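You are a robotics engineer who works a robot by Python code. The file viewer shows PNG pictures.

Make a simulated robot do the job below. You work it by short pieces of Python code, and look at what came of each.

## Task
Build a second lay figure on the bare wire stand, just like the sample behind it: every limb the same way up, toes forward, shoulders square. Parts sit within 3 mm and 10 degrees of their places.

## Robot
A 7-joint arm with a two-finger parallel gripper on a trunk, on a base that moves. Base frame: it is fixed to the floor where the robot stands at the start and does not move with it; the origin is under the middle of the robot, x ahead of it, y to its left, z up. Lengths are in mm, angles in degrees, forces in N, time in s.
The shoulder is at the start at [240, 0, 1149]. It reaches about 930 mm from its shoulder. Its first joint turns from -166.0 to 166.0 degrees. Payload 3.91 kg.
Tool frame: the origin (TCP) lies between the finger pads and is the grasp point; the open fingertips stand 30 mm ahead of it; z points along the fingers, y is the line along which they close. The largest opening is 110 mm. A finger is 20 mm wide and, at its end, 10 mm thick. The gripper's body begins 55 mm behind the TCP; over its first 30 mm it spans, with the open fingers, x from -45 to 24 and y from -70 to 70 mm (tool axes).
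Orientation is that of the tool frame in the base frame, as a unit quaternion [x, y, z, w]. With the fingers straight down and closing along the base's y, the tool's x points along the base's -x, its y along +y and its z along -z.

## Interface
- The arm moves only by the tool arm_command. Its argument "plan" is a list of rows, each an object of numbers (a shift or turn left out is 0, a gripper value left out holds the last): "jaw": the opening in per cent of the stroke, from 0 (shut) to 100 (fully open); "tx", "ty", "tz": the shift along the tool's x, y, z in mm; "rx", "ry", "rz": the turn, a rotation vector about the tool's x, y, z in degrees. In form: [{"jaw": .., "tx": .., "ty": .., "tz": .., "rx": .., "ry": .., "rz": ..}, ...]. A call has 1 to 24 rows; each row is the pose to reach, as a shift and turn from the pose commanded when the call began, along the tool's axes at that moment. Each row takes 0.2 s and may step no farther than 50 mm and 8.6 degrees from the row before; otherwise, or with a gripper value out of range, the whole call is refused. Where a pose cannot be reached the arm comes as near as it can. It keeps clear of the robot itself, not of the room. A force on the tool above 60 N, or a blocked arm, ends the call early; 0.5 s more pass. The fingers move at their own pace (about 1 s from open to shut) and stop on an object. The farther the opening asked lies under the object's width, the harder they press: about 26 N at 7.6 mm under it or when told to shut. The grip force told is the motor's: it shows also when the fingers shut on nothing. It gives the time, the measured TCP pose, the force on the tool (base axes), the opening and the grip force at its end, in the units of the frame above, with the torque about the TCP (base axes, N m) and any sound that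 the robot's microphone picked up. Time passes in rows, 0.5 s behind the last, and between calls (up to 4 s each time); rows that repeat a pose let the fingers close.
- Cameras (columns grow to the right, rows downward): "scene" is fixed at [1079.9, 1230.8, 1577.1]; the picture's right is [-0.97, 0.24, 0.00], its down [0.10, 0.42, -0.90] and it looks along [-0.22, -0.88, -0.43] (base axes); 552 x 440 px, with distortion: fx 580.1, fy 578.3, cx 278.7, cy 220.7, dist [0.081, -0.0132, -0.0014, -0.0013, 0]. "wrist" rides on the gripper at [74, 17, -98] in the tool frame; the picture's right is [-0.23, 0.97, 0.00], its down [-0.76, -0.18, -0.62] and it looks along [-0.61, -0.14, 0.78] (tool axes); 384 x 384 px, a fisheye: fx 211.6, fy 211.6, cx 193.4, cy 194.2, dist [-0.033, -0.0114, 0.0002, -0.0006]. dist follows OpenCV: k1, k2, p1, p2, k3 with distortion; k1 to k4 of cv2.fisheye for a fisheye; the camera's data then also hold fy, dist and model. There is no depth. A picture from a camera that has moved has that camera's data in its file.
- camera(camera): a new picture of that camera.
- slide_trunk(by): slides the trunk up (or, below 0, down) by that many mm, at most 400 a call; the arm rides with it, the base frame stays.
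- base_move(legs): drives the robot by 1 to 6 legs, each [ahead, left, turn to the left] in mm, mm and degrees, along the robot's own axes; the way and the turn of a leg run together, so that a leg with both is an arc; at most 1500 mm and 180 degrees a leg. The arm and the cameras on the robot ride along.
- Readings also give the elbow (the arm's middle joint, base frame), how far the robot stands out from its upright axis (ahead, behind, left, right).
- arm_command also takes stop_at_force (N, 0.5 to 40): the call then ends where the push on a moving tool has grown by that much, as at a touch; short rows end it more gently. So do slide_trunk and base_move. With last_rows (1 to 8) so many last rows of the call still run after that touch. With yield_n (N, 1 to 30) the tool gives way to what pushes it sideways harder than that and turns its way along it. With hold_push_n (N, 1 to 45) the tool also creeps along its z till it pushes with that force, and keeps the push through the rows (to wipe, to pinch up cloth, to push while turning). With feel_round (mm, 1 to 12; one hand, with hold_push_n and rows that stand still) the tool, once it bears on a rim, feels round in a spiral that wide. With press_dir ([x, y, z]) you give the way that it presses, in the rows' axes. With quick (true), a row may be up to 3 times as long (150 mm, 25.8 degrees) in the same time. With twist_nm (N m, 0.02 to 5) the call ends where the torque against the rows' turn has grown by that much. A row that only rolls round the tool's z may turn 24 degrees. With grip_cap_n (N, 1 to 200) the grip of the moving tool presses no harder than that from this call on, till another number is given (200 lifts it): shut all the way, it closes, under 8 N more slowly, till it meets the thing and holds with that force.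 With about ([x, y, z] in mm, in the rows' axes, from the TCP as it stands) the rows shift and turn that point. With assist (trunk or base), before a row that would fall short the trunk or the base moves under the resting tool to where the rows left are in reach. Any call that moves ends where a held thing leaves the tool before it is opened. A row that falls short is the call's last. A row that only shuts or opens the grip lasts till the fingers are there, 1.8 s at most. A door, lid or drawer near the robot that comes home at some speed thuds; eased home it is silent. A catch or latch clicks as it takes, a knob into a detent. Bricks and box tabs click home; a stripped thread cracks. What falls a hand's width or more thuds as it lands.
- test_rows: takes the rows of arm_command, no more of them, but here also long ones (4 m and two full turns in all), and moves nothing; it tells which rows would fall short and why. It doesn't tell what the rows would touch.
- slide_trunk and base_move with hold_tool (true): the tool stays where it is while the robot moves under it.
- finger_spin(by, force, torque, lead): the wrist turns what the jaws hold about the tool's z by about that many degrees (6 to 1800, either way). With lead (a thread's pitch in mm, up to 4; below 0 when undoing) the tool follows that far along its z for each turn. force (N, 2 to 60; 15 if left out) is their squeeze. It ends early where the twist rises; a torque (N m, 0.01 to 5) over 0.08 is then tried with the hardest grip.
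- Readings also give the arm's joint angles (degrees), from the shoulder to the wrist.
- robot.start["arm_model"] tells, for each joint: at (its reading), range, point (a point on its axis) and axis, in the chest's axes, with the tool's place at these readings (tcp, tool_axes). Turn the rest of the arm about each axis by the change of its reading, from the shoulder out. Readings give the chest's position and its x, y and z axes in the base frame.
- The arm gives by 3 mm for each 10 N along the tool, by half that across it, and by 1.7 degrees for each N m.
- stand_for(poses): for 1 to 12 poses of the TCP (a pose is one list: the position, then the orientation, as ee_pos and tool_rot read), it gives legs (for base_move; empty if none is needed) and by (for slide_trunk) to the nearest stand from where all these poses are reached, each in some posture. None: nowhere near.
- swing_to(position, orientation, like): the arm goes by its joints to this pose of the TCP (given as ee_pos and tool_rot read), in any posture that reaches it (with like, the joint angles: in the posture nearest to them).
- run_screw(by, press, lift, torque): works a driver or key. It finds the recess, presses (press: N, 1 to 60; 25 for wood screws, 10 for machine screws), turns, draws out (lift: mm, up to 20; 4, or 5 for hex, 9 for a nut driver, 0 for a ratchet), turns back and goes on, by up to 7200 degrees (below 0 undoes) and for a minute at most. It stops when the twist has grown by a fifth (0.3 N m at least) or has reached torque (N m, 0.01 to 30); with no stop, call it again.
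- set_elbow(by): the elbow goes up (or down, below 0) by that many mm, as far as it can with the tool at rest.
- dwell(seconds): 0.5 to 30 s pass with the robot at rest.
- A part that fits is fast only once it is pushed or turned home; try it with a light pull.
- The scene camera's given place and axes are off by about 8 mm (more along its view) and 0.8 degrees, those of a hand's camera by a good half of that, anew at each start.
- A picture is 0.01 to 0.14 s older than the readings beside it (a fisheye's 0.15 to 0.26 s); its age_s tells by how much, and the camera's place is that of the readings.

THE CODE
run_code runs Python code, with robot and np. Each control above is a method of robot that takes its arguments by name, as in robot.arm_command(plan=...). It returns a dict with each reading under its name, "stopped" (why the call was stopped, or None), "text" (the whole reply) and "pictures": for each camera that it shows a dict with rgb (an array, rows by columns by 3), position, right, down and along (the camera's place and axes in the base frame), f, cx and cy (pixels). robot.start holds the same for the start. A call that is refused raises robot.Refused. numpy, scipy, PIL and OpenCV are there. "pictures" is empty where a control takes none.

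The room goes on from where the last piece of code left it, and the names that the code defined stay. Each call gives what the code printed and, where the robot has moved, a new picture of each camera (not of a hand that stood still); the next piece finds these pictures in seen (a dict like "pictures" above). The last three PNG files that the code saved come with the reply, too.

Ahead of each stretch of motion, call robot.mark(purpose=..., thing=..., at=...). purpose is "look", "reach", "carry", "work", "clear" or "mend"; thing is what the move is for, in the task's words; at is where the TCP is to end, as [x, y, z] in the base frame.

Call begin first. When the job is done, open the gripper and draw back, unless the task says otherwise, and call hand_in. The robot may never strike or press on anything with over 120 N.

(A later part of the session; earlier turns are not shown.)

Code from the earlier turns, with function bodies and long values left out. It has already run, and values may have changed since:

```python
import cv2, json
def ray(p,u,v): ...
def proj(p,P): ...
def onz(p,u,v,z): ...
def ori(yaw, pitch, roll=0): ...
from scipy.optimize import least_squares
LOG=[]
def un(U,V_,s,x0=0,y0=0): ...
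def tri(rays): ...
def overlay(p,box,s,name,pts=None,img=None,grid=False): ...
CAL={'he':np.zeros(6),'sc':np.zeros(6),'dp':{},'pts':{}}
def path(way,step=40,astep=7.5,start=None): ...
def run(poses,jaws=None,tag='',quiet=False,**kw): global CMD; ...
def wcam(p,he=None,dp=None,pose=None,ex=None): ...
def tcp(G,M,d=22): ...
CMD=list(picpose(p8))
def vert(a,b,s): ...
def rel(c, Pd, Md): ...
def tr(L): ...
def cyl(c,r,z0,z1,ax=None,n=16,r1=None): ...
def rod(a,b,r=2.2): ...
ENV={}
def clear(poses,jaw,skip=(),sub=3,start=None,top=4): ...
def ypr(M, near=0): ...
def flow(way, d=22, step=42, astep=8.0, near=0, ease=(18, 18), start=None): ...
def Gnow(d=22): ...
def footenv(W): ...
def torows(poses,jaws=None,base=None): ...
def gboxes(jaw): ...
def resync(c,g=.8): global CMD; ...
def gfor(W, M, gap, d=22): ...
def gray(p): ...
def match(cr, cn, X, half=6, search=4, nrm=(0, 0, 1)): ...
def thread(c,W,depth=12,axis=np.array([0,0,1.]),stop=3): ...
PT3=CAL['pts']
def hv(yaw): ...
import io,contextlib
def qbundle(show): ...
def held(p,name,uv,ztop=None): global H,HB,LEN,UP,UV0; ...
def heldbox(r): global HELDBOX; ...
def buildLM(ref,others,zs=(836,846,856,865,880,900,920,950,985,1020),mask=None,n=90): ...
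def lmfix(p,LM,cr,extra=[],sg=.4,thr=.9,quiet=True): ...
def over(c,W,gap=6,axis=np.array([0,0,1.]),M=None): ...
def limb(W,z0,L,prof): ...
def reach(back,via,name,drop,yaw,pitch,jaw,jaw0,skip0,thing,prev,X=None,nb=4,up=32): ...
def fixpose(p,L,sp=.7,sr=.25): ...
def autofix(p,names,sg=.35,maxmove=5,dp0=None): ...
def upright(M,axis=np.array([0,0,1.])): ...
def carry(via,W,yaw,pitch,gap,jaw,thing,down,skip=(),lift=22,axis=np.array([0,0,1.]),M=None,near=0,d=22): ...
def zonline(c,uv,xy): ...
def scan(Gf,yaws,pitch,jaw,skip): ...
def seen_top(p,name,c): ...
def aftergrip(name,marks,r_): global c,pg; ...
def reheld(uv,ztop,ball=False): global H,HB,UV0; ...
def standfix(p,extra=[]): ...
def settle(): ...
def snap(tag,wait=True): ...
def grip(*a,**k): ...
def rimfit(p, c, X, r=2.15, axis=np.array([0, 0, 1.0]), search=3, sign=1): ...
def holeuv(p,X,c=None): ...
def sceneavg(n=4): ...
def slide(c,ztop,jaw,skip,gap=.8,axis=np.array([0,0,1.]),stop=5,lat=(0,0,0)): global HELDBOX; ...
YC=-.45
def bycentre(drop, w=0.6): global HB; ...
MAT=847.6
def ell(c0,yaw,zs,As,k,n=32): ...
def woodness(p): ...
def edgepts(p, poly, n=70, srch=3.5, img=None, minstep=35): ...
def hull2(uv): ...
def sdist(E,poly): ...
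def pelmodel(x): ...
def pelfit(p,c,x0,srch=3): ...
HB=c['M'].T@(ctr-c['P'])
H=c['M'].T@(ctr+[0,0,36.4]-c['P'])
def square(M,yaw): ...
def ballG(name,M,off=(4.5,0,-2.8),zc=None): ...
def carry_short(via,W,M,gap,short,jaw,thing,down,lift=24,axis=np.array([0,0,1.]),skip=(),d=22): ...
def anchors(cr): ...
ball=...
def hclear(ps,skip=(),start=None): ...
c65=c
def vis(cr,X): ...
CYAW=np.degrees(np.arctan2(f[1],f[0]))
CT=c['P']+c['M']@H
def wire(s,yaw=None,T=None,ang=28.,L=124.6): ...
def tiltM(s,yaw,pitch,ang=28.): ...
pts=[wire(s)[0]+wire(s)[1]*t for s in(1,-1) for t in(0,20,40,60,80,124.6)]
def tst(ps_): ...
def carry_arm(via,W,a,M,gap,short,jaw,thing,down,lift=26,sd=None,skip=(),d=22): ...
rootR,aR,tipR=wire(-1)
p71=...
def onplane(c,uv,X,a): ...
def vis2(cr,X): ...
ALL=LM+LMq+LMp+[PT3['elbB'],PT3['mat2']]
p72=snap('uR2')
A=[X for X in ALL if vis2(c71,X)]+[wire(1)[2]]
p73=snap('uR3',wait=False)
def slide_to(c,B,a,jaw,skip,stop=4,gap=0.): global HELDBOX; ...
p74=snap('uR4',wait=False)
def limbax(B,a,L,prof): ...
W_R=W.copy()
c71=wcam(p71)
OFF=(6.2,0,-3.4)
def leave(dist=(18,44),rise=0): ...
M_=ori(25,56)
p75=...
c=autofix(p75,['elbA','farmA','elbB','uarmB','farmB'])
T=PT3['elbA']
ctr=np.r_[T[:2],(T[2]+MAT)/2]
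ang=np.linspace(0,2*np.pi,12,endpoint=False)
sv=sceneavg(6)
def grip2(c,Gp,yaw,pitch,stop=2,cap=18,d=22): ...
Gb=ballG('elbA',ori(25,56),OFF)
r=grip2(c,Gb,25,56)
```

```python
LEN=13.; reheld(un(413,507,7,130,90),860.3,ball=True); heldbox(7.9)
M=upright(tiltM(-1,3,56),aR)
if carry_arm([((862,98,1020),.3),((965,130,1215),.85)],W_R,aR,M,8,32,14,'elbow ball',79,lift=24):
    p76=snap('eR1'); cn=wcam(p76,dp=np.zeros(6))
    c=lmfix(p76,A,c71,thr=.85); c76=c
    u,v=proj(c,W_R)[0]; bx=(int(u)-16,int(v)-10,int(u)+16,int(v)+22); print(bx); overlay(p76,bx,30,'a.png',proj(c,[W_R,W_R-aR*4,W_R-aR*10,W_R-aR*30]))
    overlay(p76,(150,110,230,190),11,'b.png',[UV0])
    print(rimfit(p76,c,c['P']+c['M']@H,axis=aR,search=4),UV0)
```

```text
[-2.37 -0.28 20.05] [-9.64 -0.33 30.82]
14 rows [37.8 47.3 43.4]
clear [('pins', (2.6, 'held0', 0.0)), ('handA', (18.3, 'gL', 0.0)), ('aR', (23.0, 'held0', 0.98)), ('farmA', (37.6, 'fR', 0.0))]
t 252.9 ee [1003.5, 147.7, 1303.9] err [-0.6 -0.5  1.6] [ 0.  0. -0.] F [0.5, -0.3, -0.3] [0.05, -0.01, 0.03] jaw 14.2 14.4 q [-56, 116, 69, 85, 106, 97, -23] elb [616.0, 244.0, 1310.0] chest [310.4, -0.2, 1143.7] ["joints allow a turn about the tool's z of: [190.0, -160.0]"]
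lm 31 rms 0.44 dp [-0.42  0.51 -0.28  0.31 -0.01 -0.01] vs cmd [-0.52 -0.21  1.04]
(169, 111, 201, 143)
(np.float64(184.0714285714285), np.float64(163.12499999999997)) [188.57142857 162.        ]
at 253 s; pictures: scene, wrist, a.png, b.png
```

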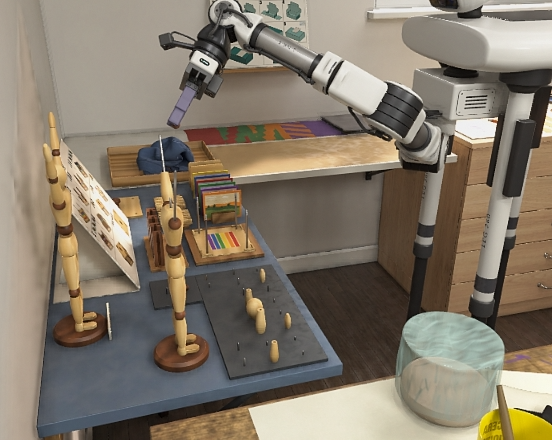

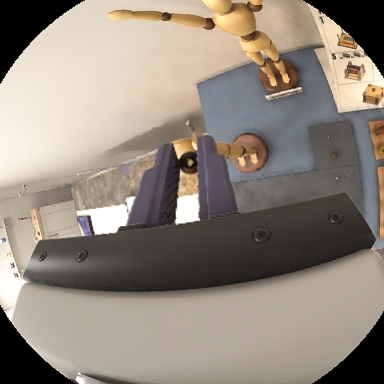

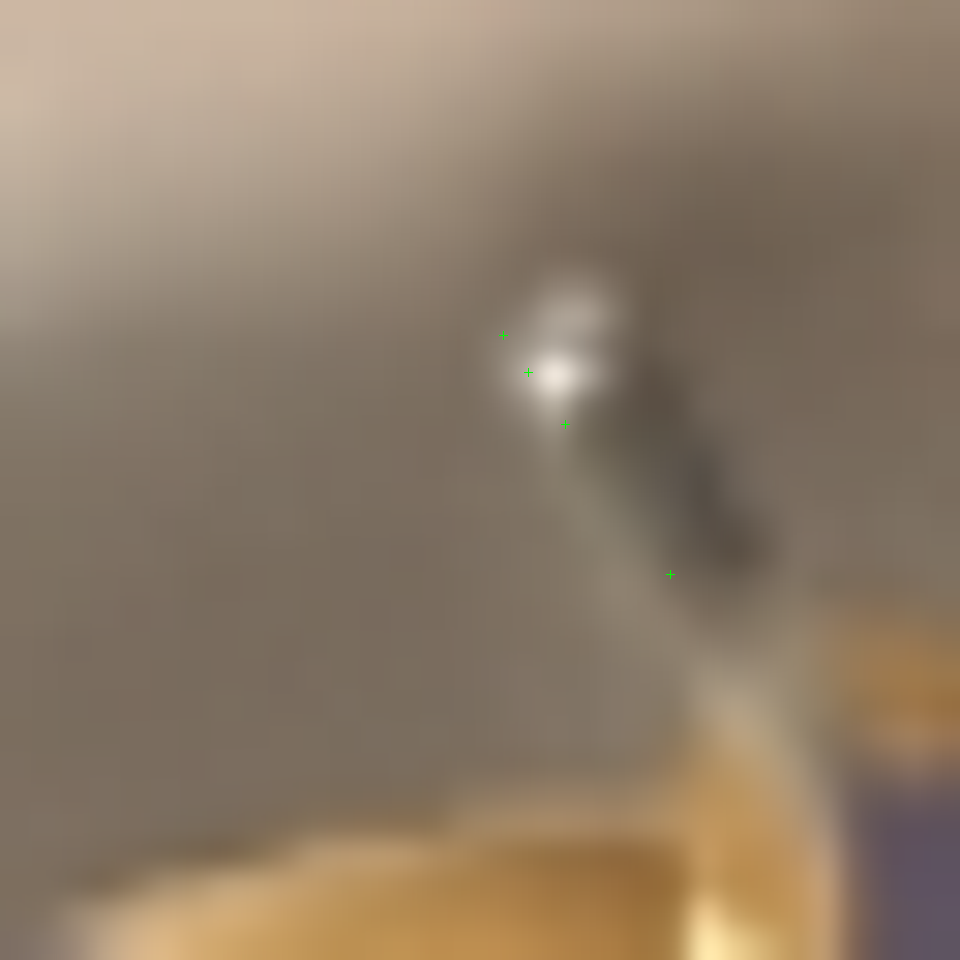

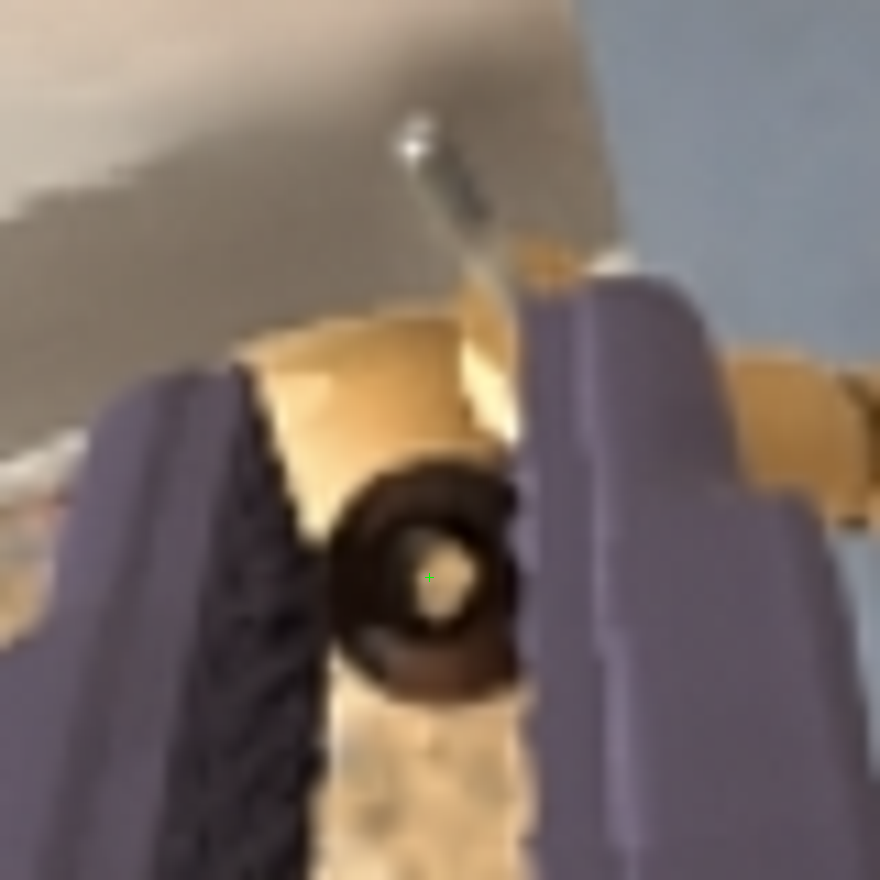

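```python
W=onplane(c,un(572,325,30,169,111),W_R,aR); print((W-W_R).round(2),proj(c,[c['P']+c['M']@H,c['P']+c['M']@HB]).round(2))
r=over(c,W,gap=6,axis=aR,M=M)
p77=snap('eR2'); A2=[X for X in ALL if vis2(c76,X)]
c=lmfix(p77,A2,c76,thr=.9); bot=c['P']+c['M']@HB; d=bot-W; print('bottom-tip',(d-aR*(d@aR)).round(2),(d@aR).round(2))
overlay(p77,(174,146,206,178),28,'a.png',proj(c,[W,bot,c['P']+c['M']@H]))
sv=sceneavg(8); pp=proj(sv,[W,W-aR*30,bot,c['P']+c['M']@H]); overlay(sv,(140,105,180,155),16,'c.png',pp)
```

```text
[-0.03 -1.55 -0.82] [[188.57 162.  ]
 [191.31 163.02]]
lm 28 rms 0.52 dp [-1.14  0.21 -0.01  0.19 -0.1  -0.06] vs cmd [-2.31  0.45  1.52]
bottom-tip [-1.72  0.77  0.46] 6.09
at 255 s; pictures: scene, wrist, a.png, c.png
```

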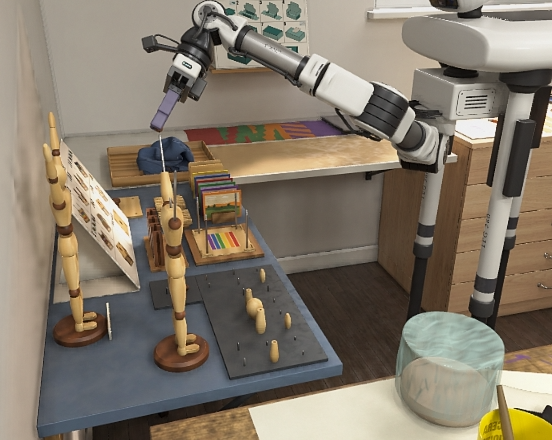

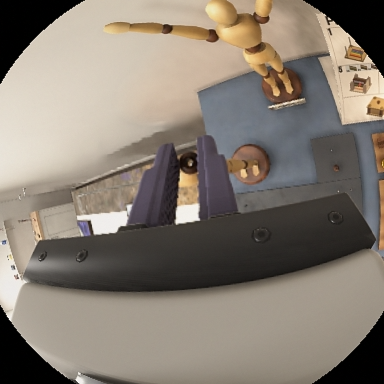

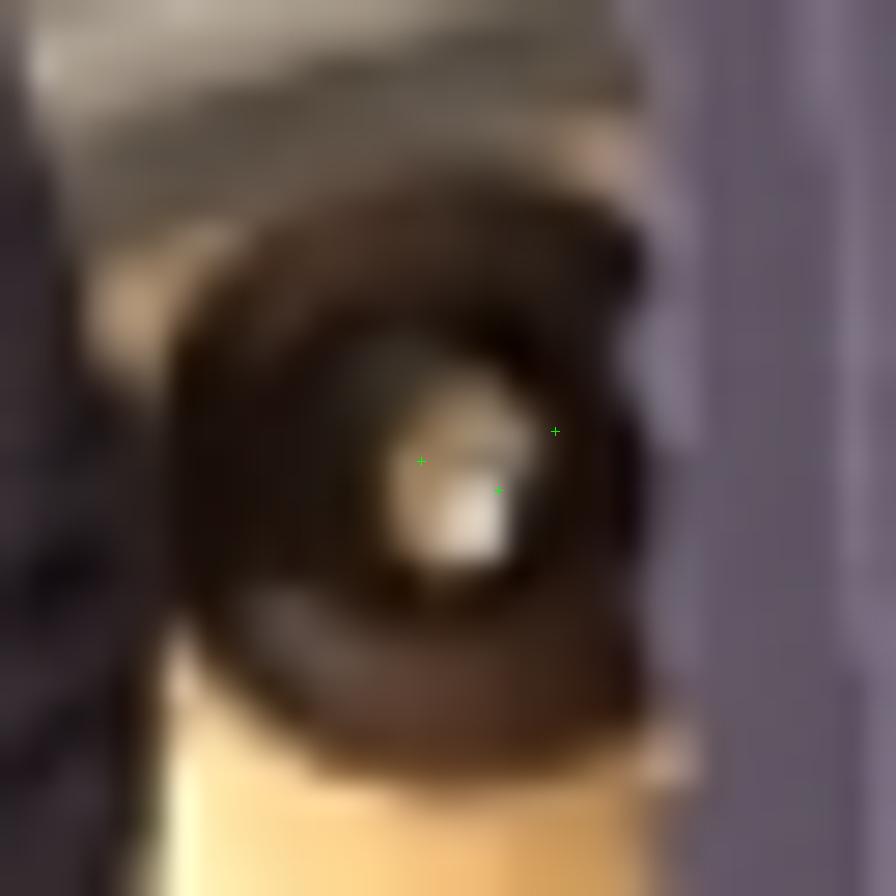

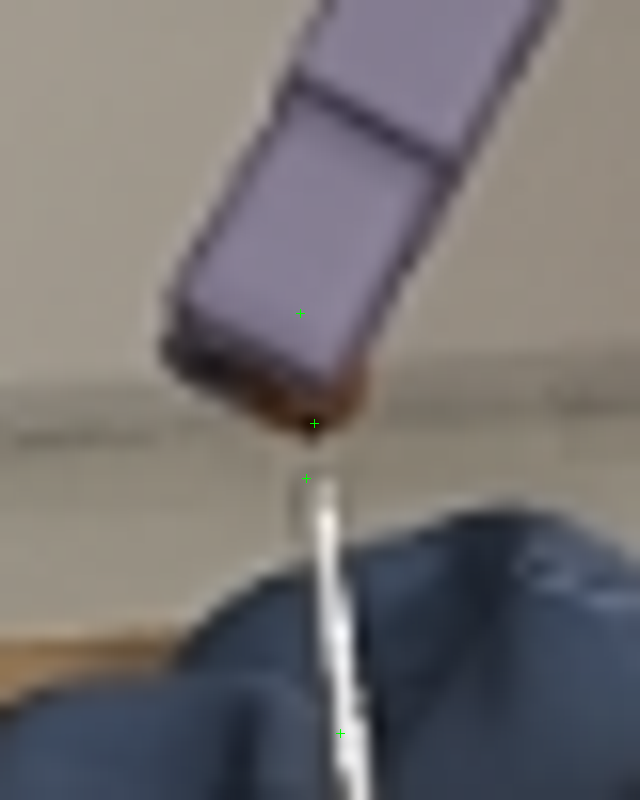

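```python
Wv=onplane(c,un(512,468,28,174,146),W,aR); print((Wv-W).round(2),(Wv-bot).round(2))
W2=.8*Wv+.2*W
r=thread(c,W2,depth=12,axis=aR,stop=2)
p78=snap('eR3',wait=False); c77=wcam(p77)
c=lmfix(p78,A2,c77,thr=.9); bot=c['P']+c['M']@HB; d=bot-W2; print('bottom-tip',(d-aR*(d@aR)).round(2),(d@aR).round(2))
overlay(p78,(164,136,216,188),17,'a.png',proj(c,[W2,bot,c['P']+c['M']@H]))
sv=sceneavg(6); pp=proj(sv,[W,W-aR*30,W-aR*60,bot,c['P']+c['M']@H]); overlay(sv,(140,105,190,180),12,'c.png',pp)
```

```text
[-0.76  1.09  0.6 ] [ 0.78  3.17 -5.24]
lateral [1.11 0.1  0.02] gap 6.1
STOPPED clock: 256.5
ee_pos: [1036.7, 152.6, 1293.9]
tool_rot: [0.93, -0.045, 0.276, -0.237]
wrist_force: [0.4, -0.2, 0.1]
moment: [0.0, 0.02, 0.01]
grip_width: 14.2
finger_force: 14.3
joint angles: [-51.7, 114.8, 72.3, 78.8, 108.0, 94.2, -20.4]
elbow: [634.8, 232.9, 1304.5]
joints allow a turn about the tool's z of: [190.0, -160.0]
trunk travel left (down, up): [-659.0, 23.0]
robot x, y, heading: [171.4, -1.3, -0.1]
stands out: [891.0, 340.0, 340.0, 340.0]
chest position: [310.4, -0.2, 1143.7]
chest axes: [[1.0, 0.0001, 0.0001], [-0.0001, 1.0, 0.0], [-0.0001, 0.0, 1.0]]
stopped in row 5: the force on the tool changed by as much as was asked; the commanded pose now lies on the row's line, as far along as the tool got
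lm 32 rms 0.43 dp [-0.46  0.9   0.41  0.12  0.02 -0.07] vs cmd [-0.37  0.96 -0.2 ]
bottom-tip [ 1.15 -0.14 -0.11] -1.19
at 256 s; pictures: scene, wrist, a.png, c.png
```

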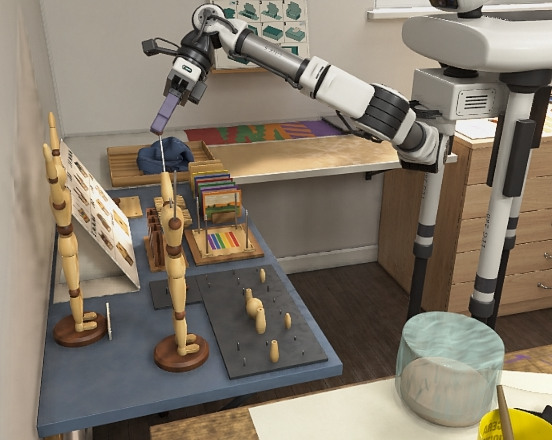

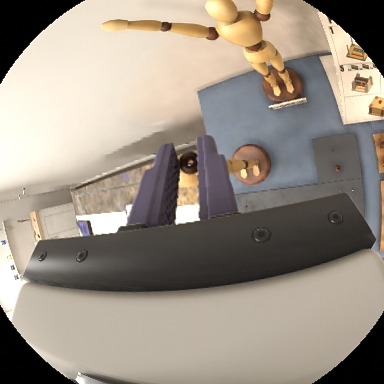

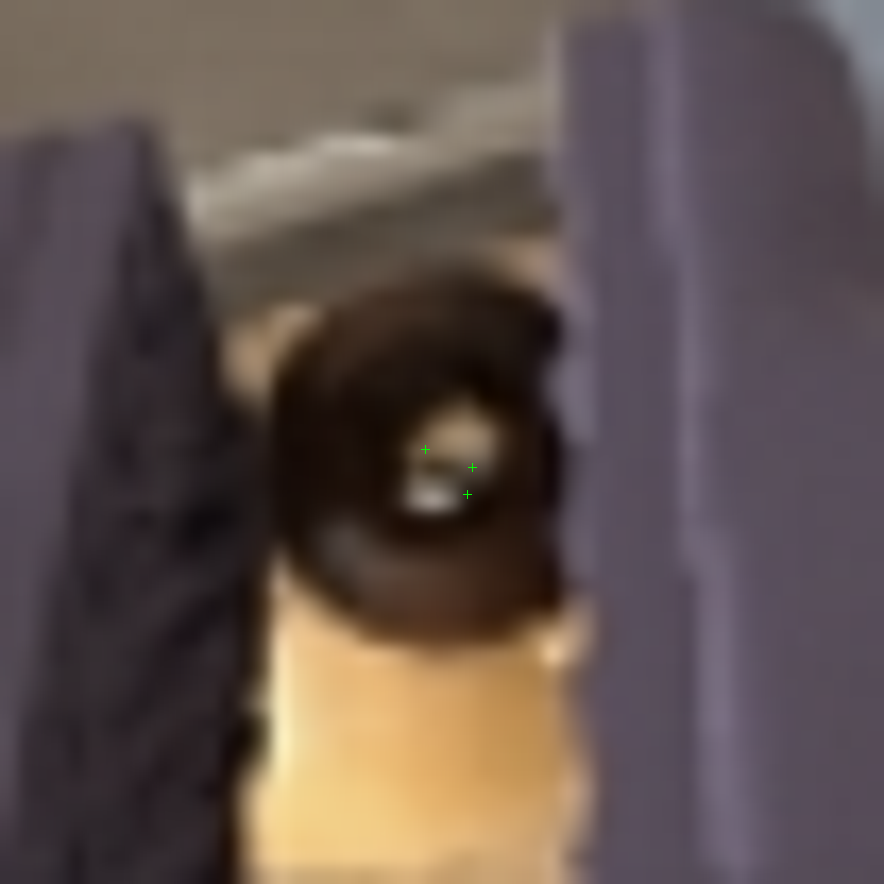

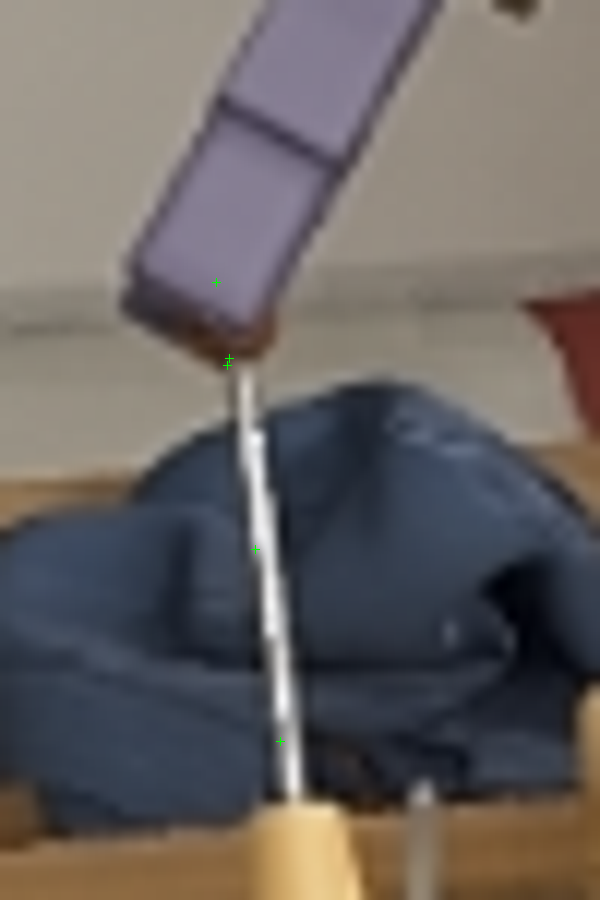

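```python
Wv=onplane(c,un(447,503,17,164,136),bot,aR); print((Wv-bot).round(2))
lR=np.cross(aR,hv(CYAW)); print(lR.round(2))
sh=-1.45*hv(CYAW)+1.15*lR
robot.mark(purpose='mend',thing='elbow ball',at=(CMD[0]+sh-aR*11).tolist())
P0=CMD[0].copy()
r=run([(P0+aR*1.5+sh*.5,CMD[1]),(P0+aR*1.5+sh,CMD[1])]+path([(P0+sh-aR*11,CMD[1],2.5)],start=(P0+aR*1.5+sh,CMD[1])),stop_at_force=2.5)
p79=snap('eR4',wait=False); c78=wcam(p78)
c=lmfix(p79,A2,c78,thr=.9); bot=c['P']+c['M']@HB; d=bot-W2; print('bottom-tip',(d-aR*(d@aR)).round(2),(d@aR).round(2))
overlay(p79,(164,136,216,188),17,'a.png',proj(c,[W2,bot,c['P']+c['M']@H]))
```

```text
[-1.29  1.07  0.61]
[-0.05  0.88  0.47]
t 258.2 ee [1034.3, 159.8, 1283.3] err [-0.6  1.1 -1.4] [ 0.   0.  -0.1] F [-0.2, -0.6, 0.0] [0.01, 0.01, -0.05] jaw 14.2 14.6 q [-53, 114, 72, 80, 108, 94, -21] elb [631.0, 238.0, 1299.0] chest [310.5, -0.2, 1143.7] ["joints allow a turn about the tool's z of: [190.0, -160.0]"]
lm 30 rms 0.39 dp [-0.03  0.32  1.2   0.05 -0.04 -0.13] vs cmd [ 0.02  1.31 -0.51]
bottom-tip [0.16 0.92 0.48] -12.59
at 258 s; pictures: scene, wrist, a.png
```

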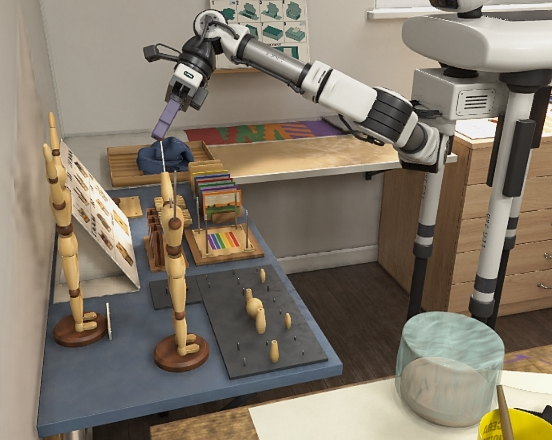

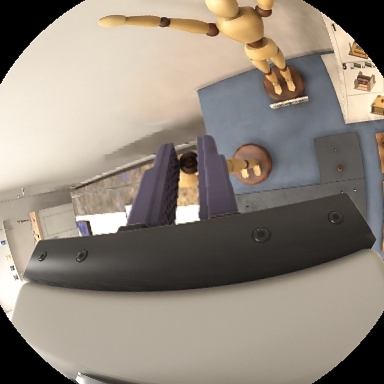

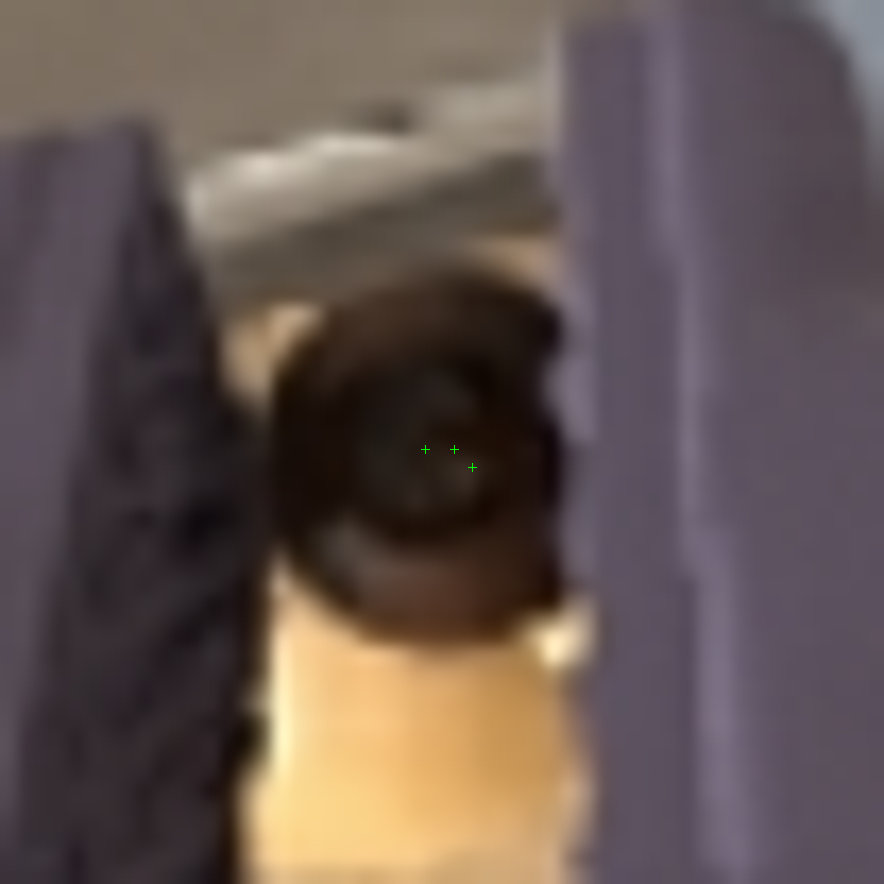

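```python
def latoff(X,root,a): d=X-root; return d-a*(d@a)
lo=latoff(bot,rootR,aR); print(lo.round(2)); W_Rb=tipR+lo
robot.mark(purpose='carry',thing='elbow ball',at=(CMD[0]-aR*58).tolist())
r=slide_to(c,rootR+aR*53.1+.8*lo,aR,14,('aR',),gap=1.,stop=3)
p80=snap('eR5',wait=False); c=lmfix(p80,A2,c78,thr=.85); bot=c['P']+c['M']@HB; d=bot-rootR; print('bottom-root',(d-aR*(d@aR)).round(2),(d@aR).round(2))
sv=sceneavg(6); pp=proj(sv,pts+[CT]); overlay(sv,(140,125,210,250),9,'c.png',pp)
overlay(sv,(35,105,100,230),9,'b.png')
```

```text
[0.38 1.1  0.57]
clear [('uR', (3.1, 'fL', 0.94)), ('chest', (48.9, 'fL', 0.94)), ('spine', (63.8, 'fR', 0.94)), ('aL', (113.2, 'fR', 0.94))]
t 261.2 ee [1032.5, 185.2, 1233.5] err [-0.7 -0.4  0. ] [ 0.   0.  -0.1] F [0.8, -0.6, -0.5] [0.0, -0.01, 0.03] jaw 14.2 15.1 q [-57, 110, 75, 86, 111, 90, -23] elb [622.0, 262.0, 1272.0] chest [310.4, -0.2, 1143.7] ["joints allow a turn about the tool's z of: [190.0, -170.0]"]
lm 24 rms 0.71 dp [-0.68  0.64  1.05  0.1  -0.02  0.08] vs cmd [-0.39 -0.08  1.14]
bottom-root [-0.26  0.52  0.28] 56.18
at 261 s; pictures: scene, wrist, c.png, b.png
```

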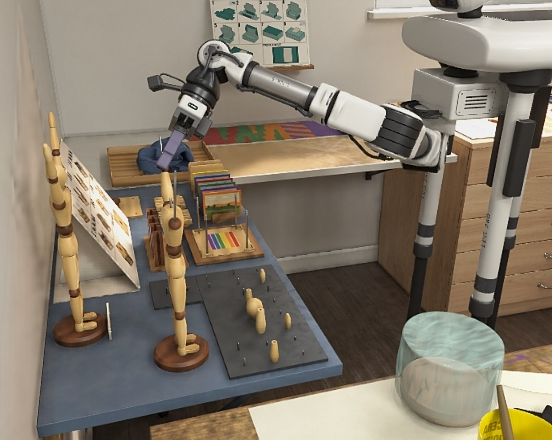

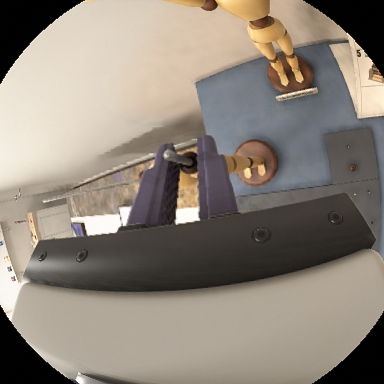

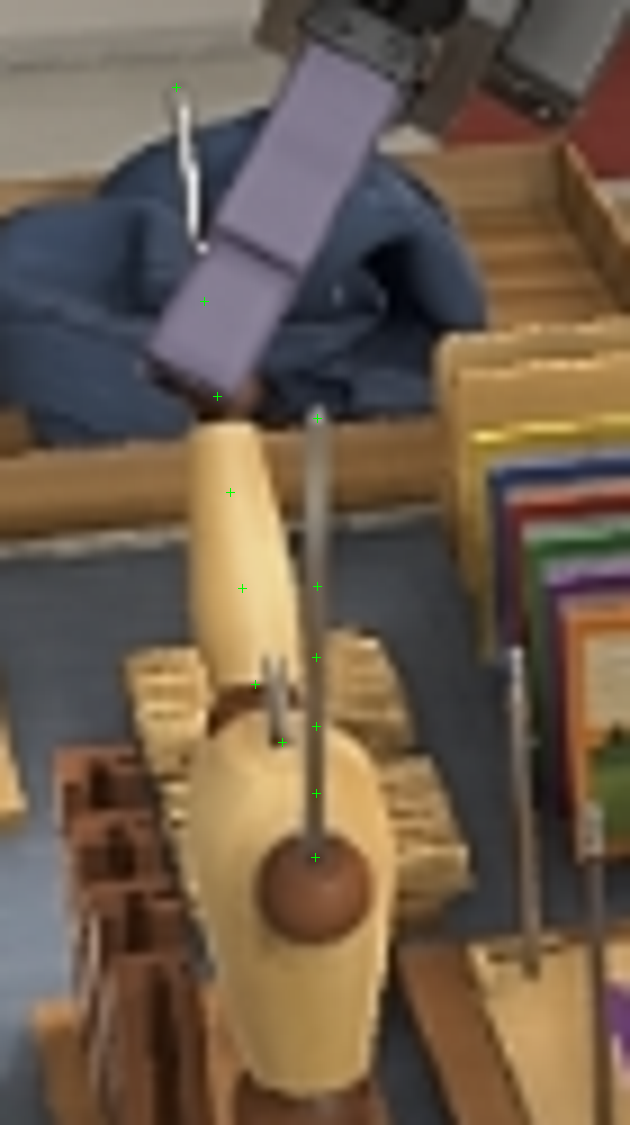

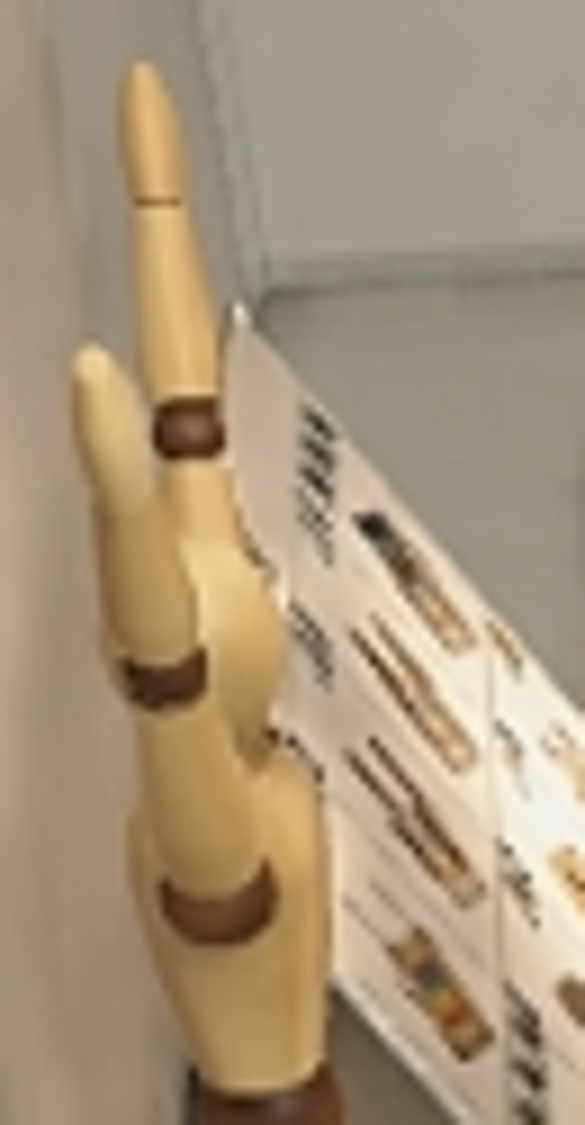

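```python
S_el=tri([ray(c71,*un(540,238,8,105,0)),ray(sv,*un(163,672,9,35,105))]); S_sh=tri([ray(c71,*un(860,300,8,105,0)),ray(sv,*un(218,890,9,35,105))]); S_tip=tri([ray(c71,*un(103,205,8,105,0)),ray(sv,*un(88,348,9,35,105))])
S_shR=tri([ray(c71,*un(1203,152,8,105,0)),ray(c65,*un(995,0,3.5))])
print(S_el,S_sh,S_tip,S_shR,sep='\n')
# joint fit of the high pictures: shared features, free depths
HP=[p71,p72,p73,p76,p77,p78,p79,p80,p74]
def feats(ref,n=160):
    mask=np.zeros((384,384),np.uint8); cv2.circle(mask,(193,194),204,255,-1); mask[198:]=0; mask[112:,115:275]=0; mask[:6]=0
    return cv2.goodFeaturesToTrack(gray(ref),n,.004,6,mask=mask).reshape(-1,2)
fe=feats(p76); overlay(p76,(0,0,384,220),3.5,'a.png',fe)
ENV['eR']=ball(rootR+aR*59.6,7.9)
scan(lambda M_:PT3['farmA']+[0,0,-24],[0,15,25,35,45],54,30,('farmA',))
```

```text
(array([1231.06090053,  216.47151662, 1210.89216324]), [0.5, 0.5])
(array([1232.32093808,  183.58116885, 1150.75844557]), [1.2, 1.2])
(array([1227.95980808,  252.7744712 , 1285.89870683]), [1.7, 1.7])
(array([1234.08019383,  104.02329503, 1151.98152148]), [0.1, 0.1])
0 clear [('head', (0.2, 'gR', 0.67)), ('pins', (23.3, 'fL', 0.67)), ('handB', (50.9, 'rail', 0.67))]
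15 clear [('head', (3.3, 'gR', 0.67)), ('pins', (22.6, 'fL', 0.67)), ('handA', (46.3, 'rail', 0.67))]
25 clear [('head', (3.6, 'fR', 0.33)), ('pins', (20.8, 'gL', 0.67)), ('handA', (44.0, 'rail', 0.67))]
35 clear [('head', (3.5, 'fR', 0.33)), ('pins', (20.2, 'gL', 0.67)), ('handA', (42.3, 'motor', 0.67))]
45 clear [('head', (5.8, 'fR', 0.33)), ('pins', (21.6, 'gL', 0.67)), ('handA', (35.6, 'motor', 0.67))]
at 261 s; pictures: a.png
```

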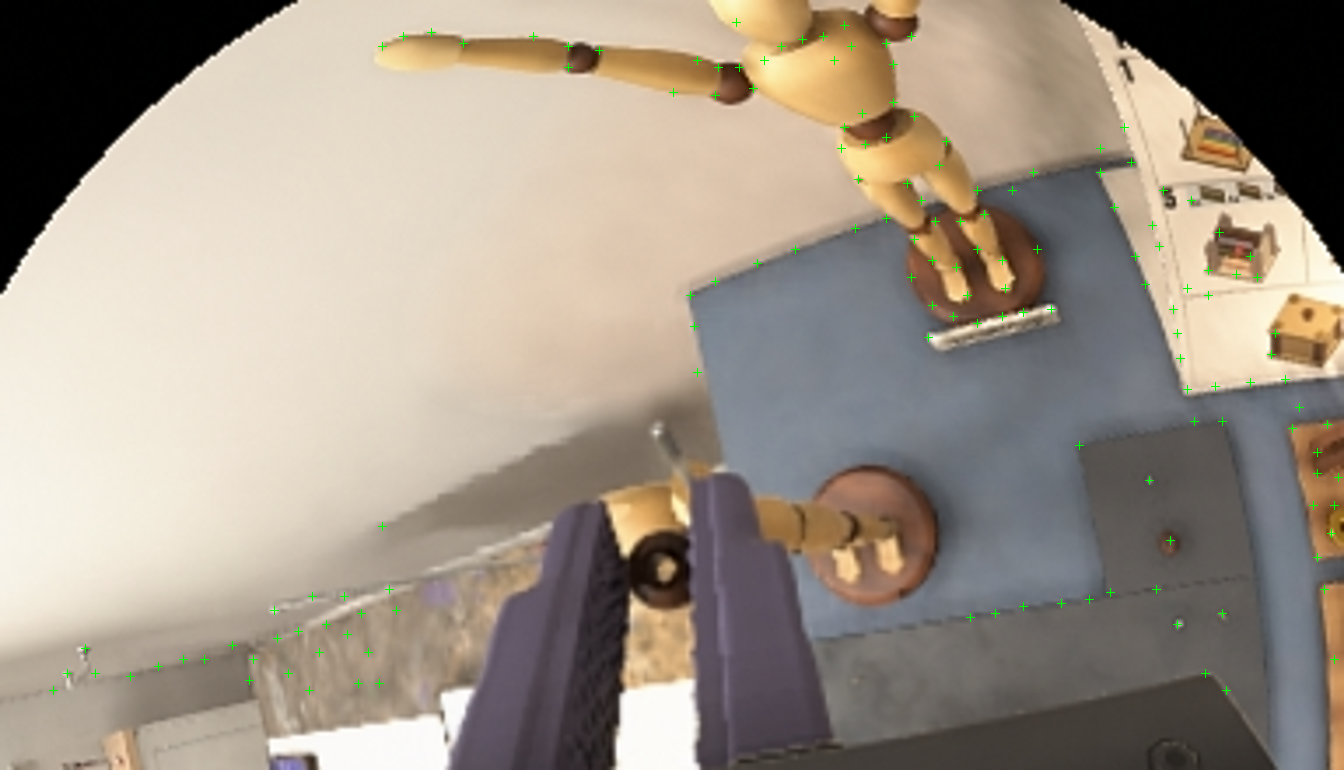

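```python
def match2(cr,cn,X,**k):
    n=cr['position']-X; return match(cr,cn,X,nrm=n/np.linalg.norm(n),**k)
def infield(cn,X,m=7):
    u,v=proj(cn,X)[0]; return m<u<383-m and m<v<200 and np.hypot(u-193,v-194)<208 and not(118<u<252 and v>128)
def tracks(ref,others,fe,far):
    cr=wcam(ref); cs=[wcam(q) for q in others]; T=[]
    for u,v in fe:
        o,d=ray(cr,u,v); best=None
        for inv in np.linspace(1/170,1/2500,22):
            X=o+d/inv
            if not infield(cs[far],X): continue
            uv,s=match2(cr,cs[far],X,half=5,search=1)
            if best is None or s>best[1]: best=(uv,s)
        if best is None or best[1]<.9: continue
        X,e=tri([(o,d),ray(cs[far],*best[0])]); t=(X-o)@d
        if not 150<t<4000: continue
        X=o+d*t; obs={ref['tag']:np.array([u,v])}
        for q,cq in zip(others,cs):
            if infield(cq,X):
                uv,s=match2(cr,cq,X,half=5,search=3)
                if s>.9: obs[q['tag']]=uv
        if len(obs)>=4: T.append([X,obs])
    return T
def BA(T,pics,fixed=(),sp=.9,sr=.15):
    from scipy.sparse import lil_matrix
    tags=[p['tag'] for p in pics]; n=len(pics)
    for it in range(3):
        idx=[[j for j,t in enumerate(T) if g in t[1]] for g in tags]; U=[np.array([T[j][1][g] for j in ii]).reshape(-1,2) for g,ii in zip(tags,idx)]
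        X0=np.array([t[0] for t in T])
        def f(x):
            X=X0+x[6*n:].reshape(-1,3); out=[((proj(wcam(p,dp=x[6*i:6*i+6]),X[idx[i]])-U[i])/.3).ravel() for i,p in enumerate(pics)]
            return np.concatenate(out+[x[:6*n]/np.tile([sp]*3+[sr]*3,n),x[6*n:]/200])
        m=sum(2*len(i) for i in idx); N=6*n+3*len(T); J=lil_matrix((m+N,N)); k=0
        for i in range(n):
            for j in idx[i]: J[k:k+2,6*i:6*i+6]=1; J[k:k+2,6*n+3*j:6*n+3*j+3]=1; k+=2
        for q in range(N): J[m+q,q]=1
        r_=least_squares(f,np.zeros(N),jac_sparsity=J,loss='soft_l1',x_scale='jac',max_nfev=40); X=X0+r_.x[6*n:].reshape(-1,3)
        for i,p in enumerate(pics): CAL['dp'][p['tag']]=r_.x[6*i:6*i+6]
        cs={p['tag']:wcam(p) for p in pics}; T2=[]; es=[]
        for t,x in zip(T,X):
            e={g:np.linalg.norm(proj(cs[g],x)[0]-uv) for g,uv in t[1].items()}; es+=list(e.values()); ob={g:uv for g,uv in t[1].items() if e[g]<.7}
            if len(ob)>=4 and len(ob)>=len(e)-1: T2.append([x,ob])
        print('pts',len(T),'->',len(T2),'med',np.median(es).round(2)); T=T2
    return T
import time; t0=time.time()
oth=[p for p in HP if p is not p76]; T=tracks(p76,oth,fe,[q['tag'] for q in oth].index('eR5')); print(len(T),time.time()-t0)
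T=BA(T,HP)
for p in HP: print(p['tag'],CAL['dp'][p['tag']].round(2))
overlay(p76,(0,0,384,220),3.5,'a.png',proj(wcam(p76),[t[0] for t in T]))
print(np.sort([np.linalg.norm(t[0]-wcam(p76)['position']) for t in T]).round(0))
```

```text
63 5.043318748474121
pts 63 -> 32 med 0.35
pts 32 -> 32 med 0.16
pts 32 -> 32 med 0.16
uR1 [-0.87 -0.62 -0.23  0.06  0.01 -0.01]
uR2 [-0.23  0.4  -0.14 -0.02  0.06 -0.  ]
uR3 [ 0.16 -0.36 -0.37 -0.02  0.07  0.02]
eR1 [-0.08  0.41  0.3   0.04 -0.05 -0.03]
eR2 [ 0.13  0.01 -0.66 -0.09 -0.01  0.09]
eR3 [ 0.02  0.35 -0.35 -0.01 -0.02  0.  ]
eR4 [ 0.69 -0.8   2.04 -0.09  0.02 -0.06]
eR5 [-0.01  0.22  0.33  0.03 -0.02 -0.07]
uR4 [ 0.08  0.16  0.15  0.05 -0.04  0.06]
[ 348.  377.  383.  395.  398.  399.  408.  433.  434.  454.  496.  505.
  508.  511.  554.  556.  560.  565.  565.  567.  569.  570.  573.  574.
  574.  583.  585.  585.  592.  628.  699. 1030.]
at 261 s; pictures: a.png
```

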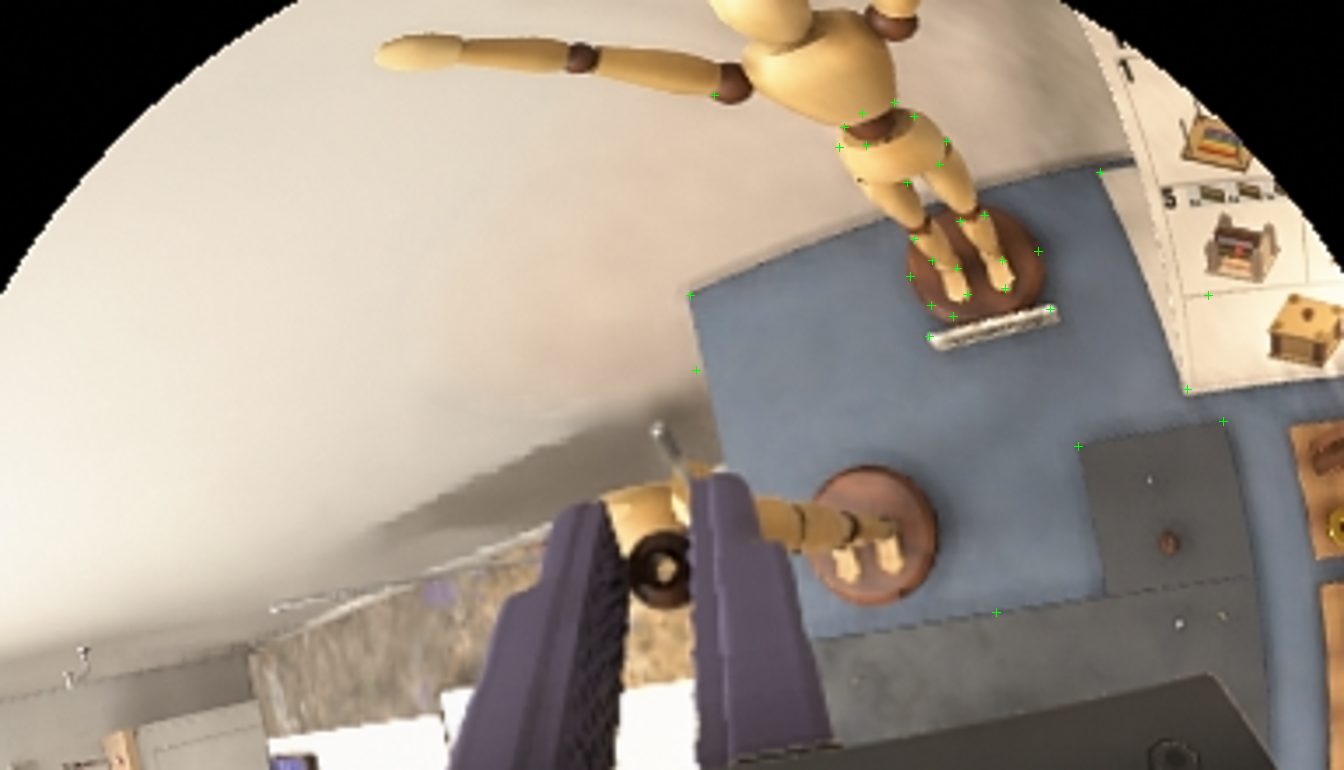

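```python
def addtracks(ref,others,Xs,thr=.88):
    cr=wcam(ref); T=[]
    for X in Xs:
        obs={ref['tag']:proj(cr,X)[0]}
        for q in others:
            cq=wcam(q)
            if infield(cq,X,5):
                uv,s=match2(cr,cq,X,half=5,search=3)
                if s>thr: obs[q['tag']]=uv
        print(X.round(0),len(obs),end='; ')
        if len(obs)>=4: T.append([X,obs])
    return T
c76=wcam(p76); nS=hv(1.5)
Xs=[onplane(c76,un(U,V_,3.5),np.array([1231.,216,0]),nS) for U,V_ in[(383,52),(463,50),(570,56),(596,59),(720,80),(748,80),(790,42),(872,22)]]
o,d=ray(c76,*un(78,665,3.5)); hook=o+d*(1300-o[0])/d[0] if d[0]>.05 else o+d*2000
Xs+=[onz(c76,*un(U,V_,3.5),z) for U,V_,z in[(1168,543,858),(848,563,875),(888,552,875),(1178,623,862),(1222,614,862)]]+[onplane(c76,un(275,608,3.5),wire(1)[2],hv(CYAW)),o+d*2000]
T2=addtracks(p76,oth,Xs); print()
T3=BA(T+T2,HP)
for p in HP: print(p['tag'],CAL['dp'][p['tag']].round(2))
c76=wcam(p76); c71=wcam(p71)
W1_=onplane(c76,un(572,325,30,169,111),tipR,aR); W0_=onplane(c71,un(414,298,30,176,112),tipR,aR)
print('tip from eR1',latoff(W1_,rootR,aR).round(2),'from uR1',latoff(W0_,rootR,aR).round(2))
for p in(p77,p78,p79,p80):
    q=wcam(p); print(p['tag'],latoff(q['P']+q['M']@HB,rootR,aR).round(2),((q['P']+q['M']@HB-rootR)@aR).round(1))
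q=wcam(p77); print('seen through hole eR2',latoff(onplane(q,un(512,468,28,174,146),tipR,aR),rootR,aR).round(2)); q=wcam(p78); print('eR3',latoff(onplane(q,un(447,503,17,164,136),tipR,aR),rootR,aR).round(2))
overlay(p76,(0,0,384,220),3.5,'a.png',proj(c76,[t[0] for t in T3]))
```

```text
[1230.  253. 1281.] 7; [1230.  238. 1254.] 7; [1231.  217. 1216.] 7; [1231.  212. 1206.] 7; [1232.  185. 1156.] 7; [1232.  175. 1148.] 7; [1233.  147. 1161.] 7; [1234.  111. 1156.] 7; [1007.   42.  858.] 1; [1018.  284.  875.] 2; [1022.  251.  875.] 9; [952.  41. 862.] 1; [956.   6. 862.] 1; [1031.  369. 1268.] 1; [1116. 2059. 1142.] 1; 
pts 41 -> 41 med 0.15
pts 41 -> 41 med 0.15
pts 41 -> 41 med 0.15
uR1 [-0.95 -0.36 -0.2   0.04  0.   -0.03]
uR2 [-0.27  0.3  -0.14 -0.01  0.07  0.03]
uR3 [ 0.13 -0.48 -0.34 -0.    0.07  0.03]
eR1 [-0.28  0.5   0.18  0.02 -0.09 -0.03]
eR2 [ 0.47 -0.06 -1.16 -0.08  0.03  0.13]
eR3 [-0.42  0.29 -0.08 -0.02 -0.04  0.03]
eR4 [ 1.02 -0.83  1.75 -0.09  0.06 -0.03]
eR5 [ 0.08  0.21  0.22  0.03 -0.02 -0.08]
uR4 [ 0.27  0.24  0.26  0.08 -0.05 -0.02]
tip from eR1 [ 1.14 -0.62 -0.37] from uR1 [0.67 0.27 0.12]
eR2 [ 0.64 -0.71 -0.4 ] 129.8
eR3 [ 1.41 -0.69 -0.41] 123.3
eR4 [1.33 0.38 0.16] 113.0
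eR5 [ 0.56 -0.2  -0.13] 55.7
seen through hole eR2 [ 1.51 -0.51 -0.32]
eR3 [0.04 0.22 0.11]
at 261 s; pictures: a.png
```

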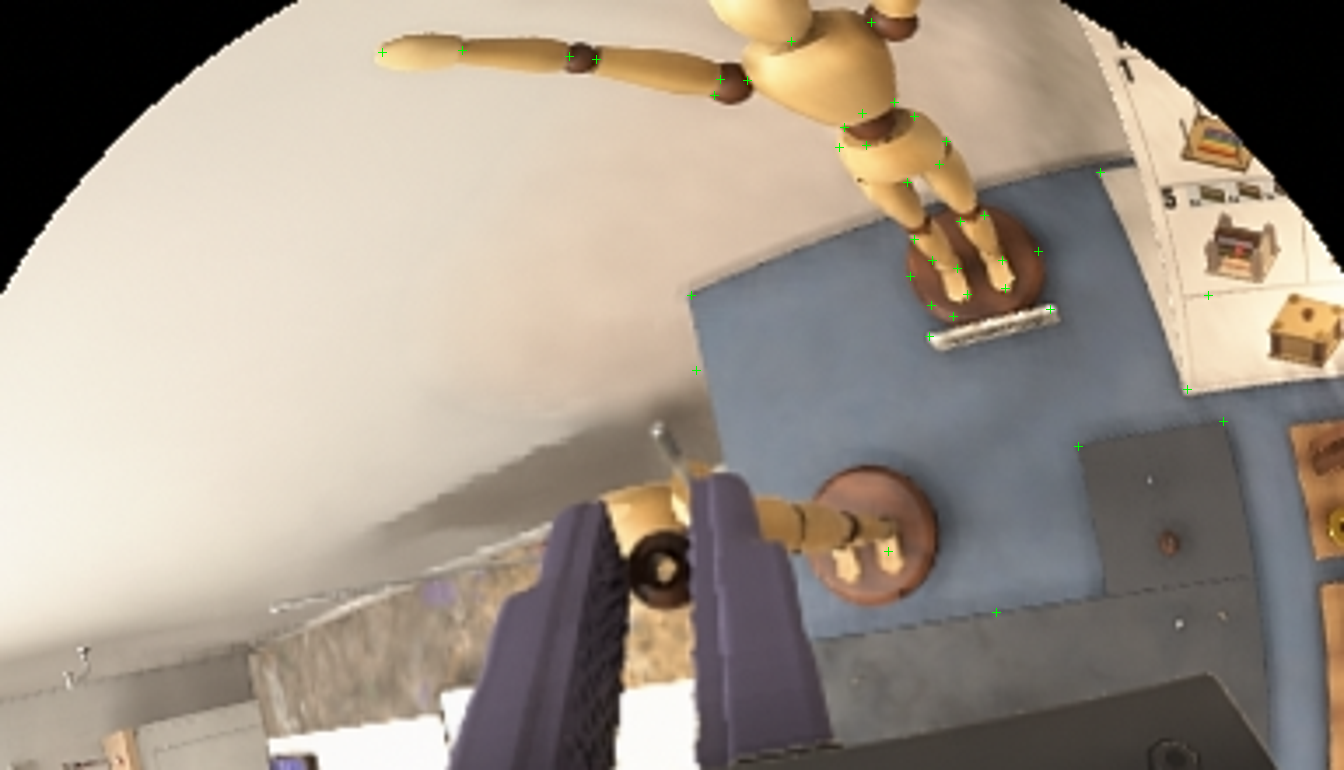

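```python
LMH=[t[0] for t in T3]
def lmfix2(p,LMs,cr,extra=[],sg=.3,thr=.9,sp=.9,sr=.15):
    cn=wcam(p,dp=np.zeros(6)); L=list(extra)
    for X in LMs:
        if not(infield(cn,X,6) and infield(cr,X,6)): continue
        uv,s=match2(cr,cn,X,half=5,search=3)
        if s>thr: L.append((X,uv,sg))
    with contextlib.redirect_stdout(io.StringIO()):
        for it in range(4):
            c=fixpose(p,L,sp=sp,sr=sr); e=np.linalg.norm(proj(c,[l[0] for l in L])-[l[1] for l in L],axis=1)
            if e.max()<.6 or len(L)<5: break
            L=[l for l,x in zip(L,e) if x<max(.6,e.max()*.75)]
    print('lm',len(L),'rms',np.sqrt((e**2).mean()).round(2),'dp',CAL['dp'][p['tag']].round(2),'vs cmd',(c['P']-CMD[0]).round(2)); return c
p81=reach(leave((16,42)),[(np.array([905,135,1060.]),39,54,10)],'farmA',24,40,54,28,26,('aR',),'forearm','elbow ball',up=34,nb=3)
c=autofix(p81,['farmA','uarmB','farmB','elbB']); seen_top(p81,'farmA',c)
sv=sceneavg(6); overlay(sv,(140,125,210,250),7,'c.png',proj(sv,pts+[CT,rootR+aR*53.1,rootR+aR*66.3]))
```

```text
clear [('eR', (4.8, 'fR', 0.0)), ('uR', (8.0, 'fR', 0.0)), ('chest', (50.2, 'fL', 0.0)), ('spine', (61.3, 'fR', 0.0))]
clear [('farmA', (5.0, 'fL', 0.97)), ('head', (6.0, 'fR', 0.97)), ('pins', (20.9, 'gL', 0.97)), ('handA', (38.2, 'motor', 0.97))]
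t 264.8 ee [860.3, 126.8, 918.2] err [ 0.9 -1.2  0.4] [-0.   0.1 -0.3] F [0.5, 0.7, 0.4] [0.04, -0.01, 0.01] jaw 28.4 0.2 q [-74, 83, 98, 130, 136, 93, -96] elb [543.0, 332.0, 1098.0] chest [310.5, -0.1, 1143.8] ["joints allow a turn about the tool's z of: [290.0, -110.0]"]
dp [ 0.28 -0.14 -1.16  0.09 -0.03  0.07] res [[0.06, 0.3], [0.07, 0.06], [0.03, -0.29], [-0.19, -0.27]]
farmA seen [0.23 0.13 0.  ]
at 265 s; pictures: scene, wrist, a.png, c.png
```

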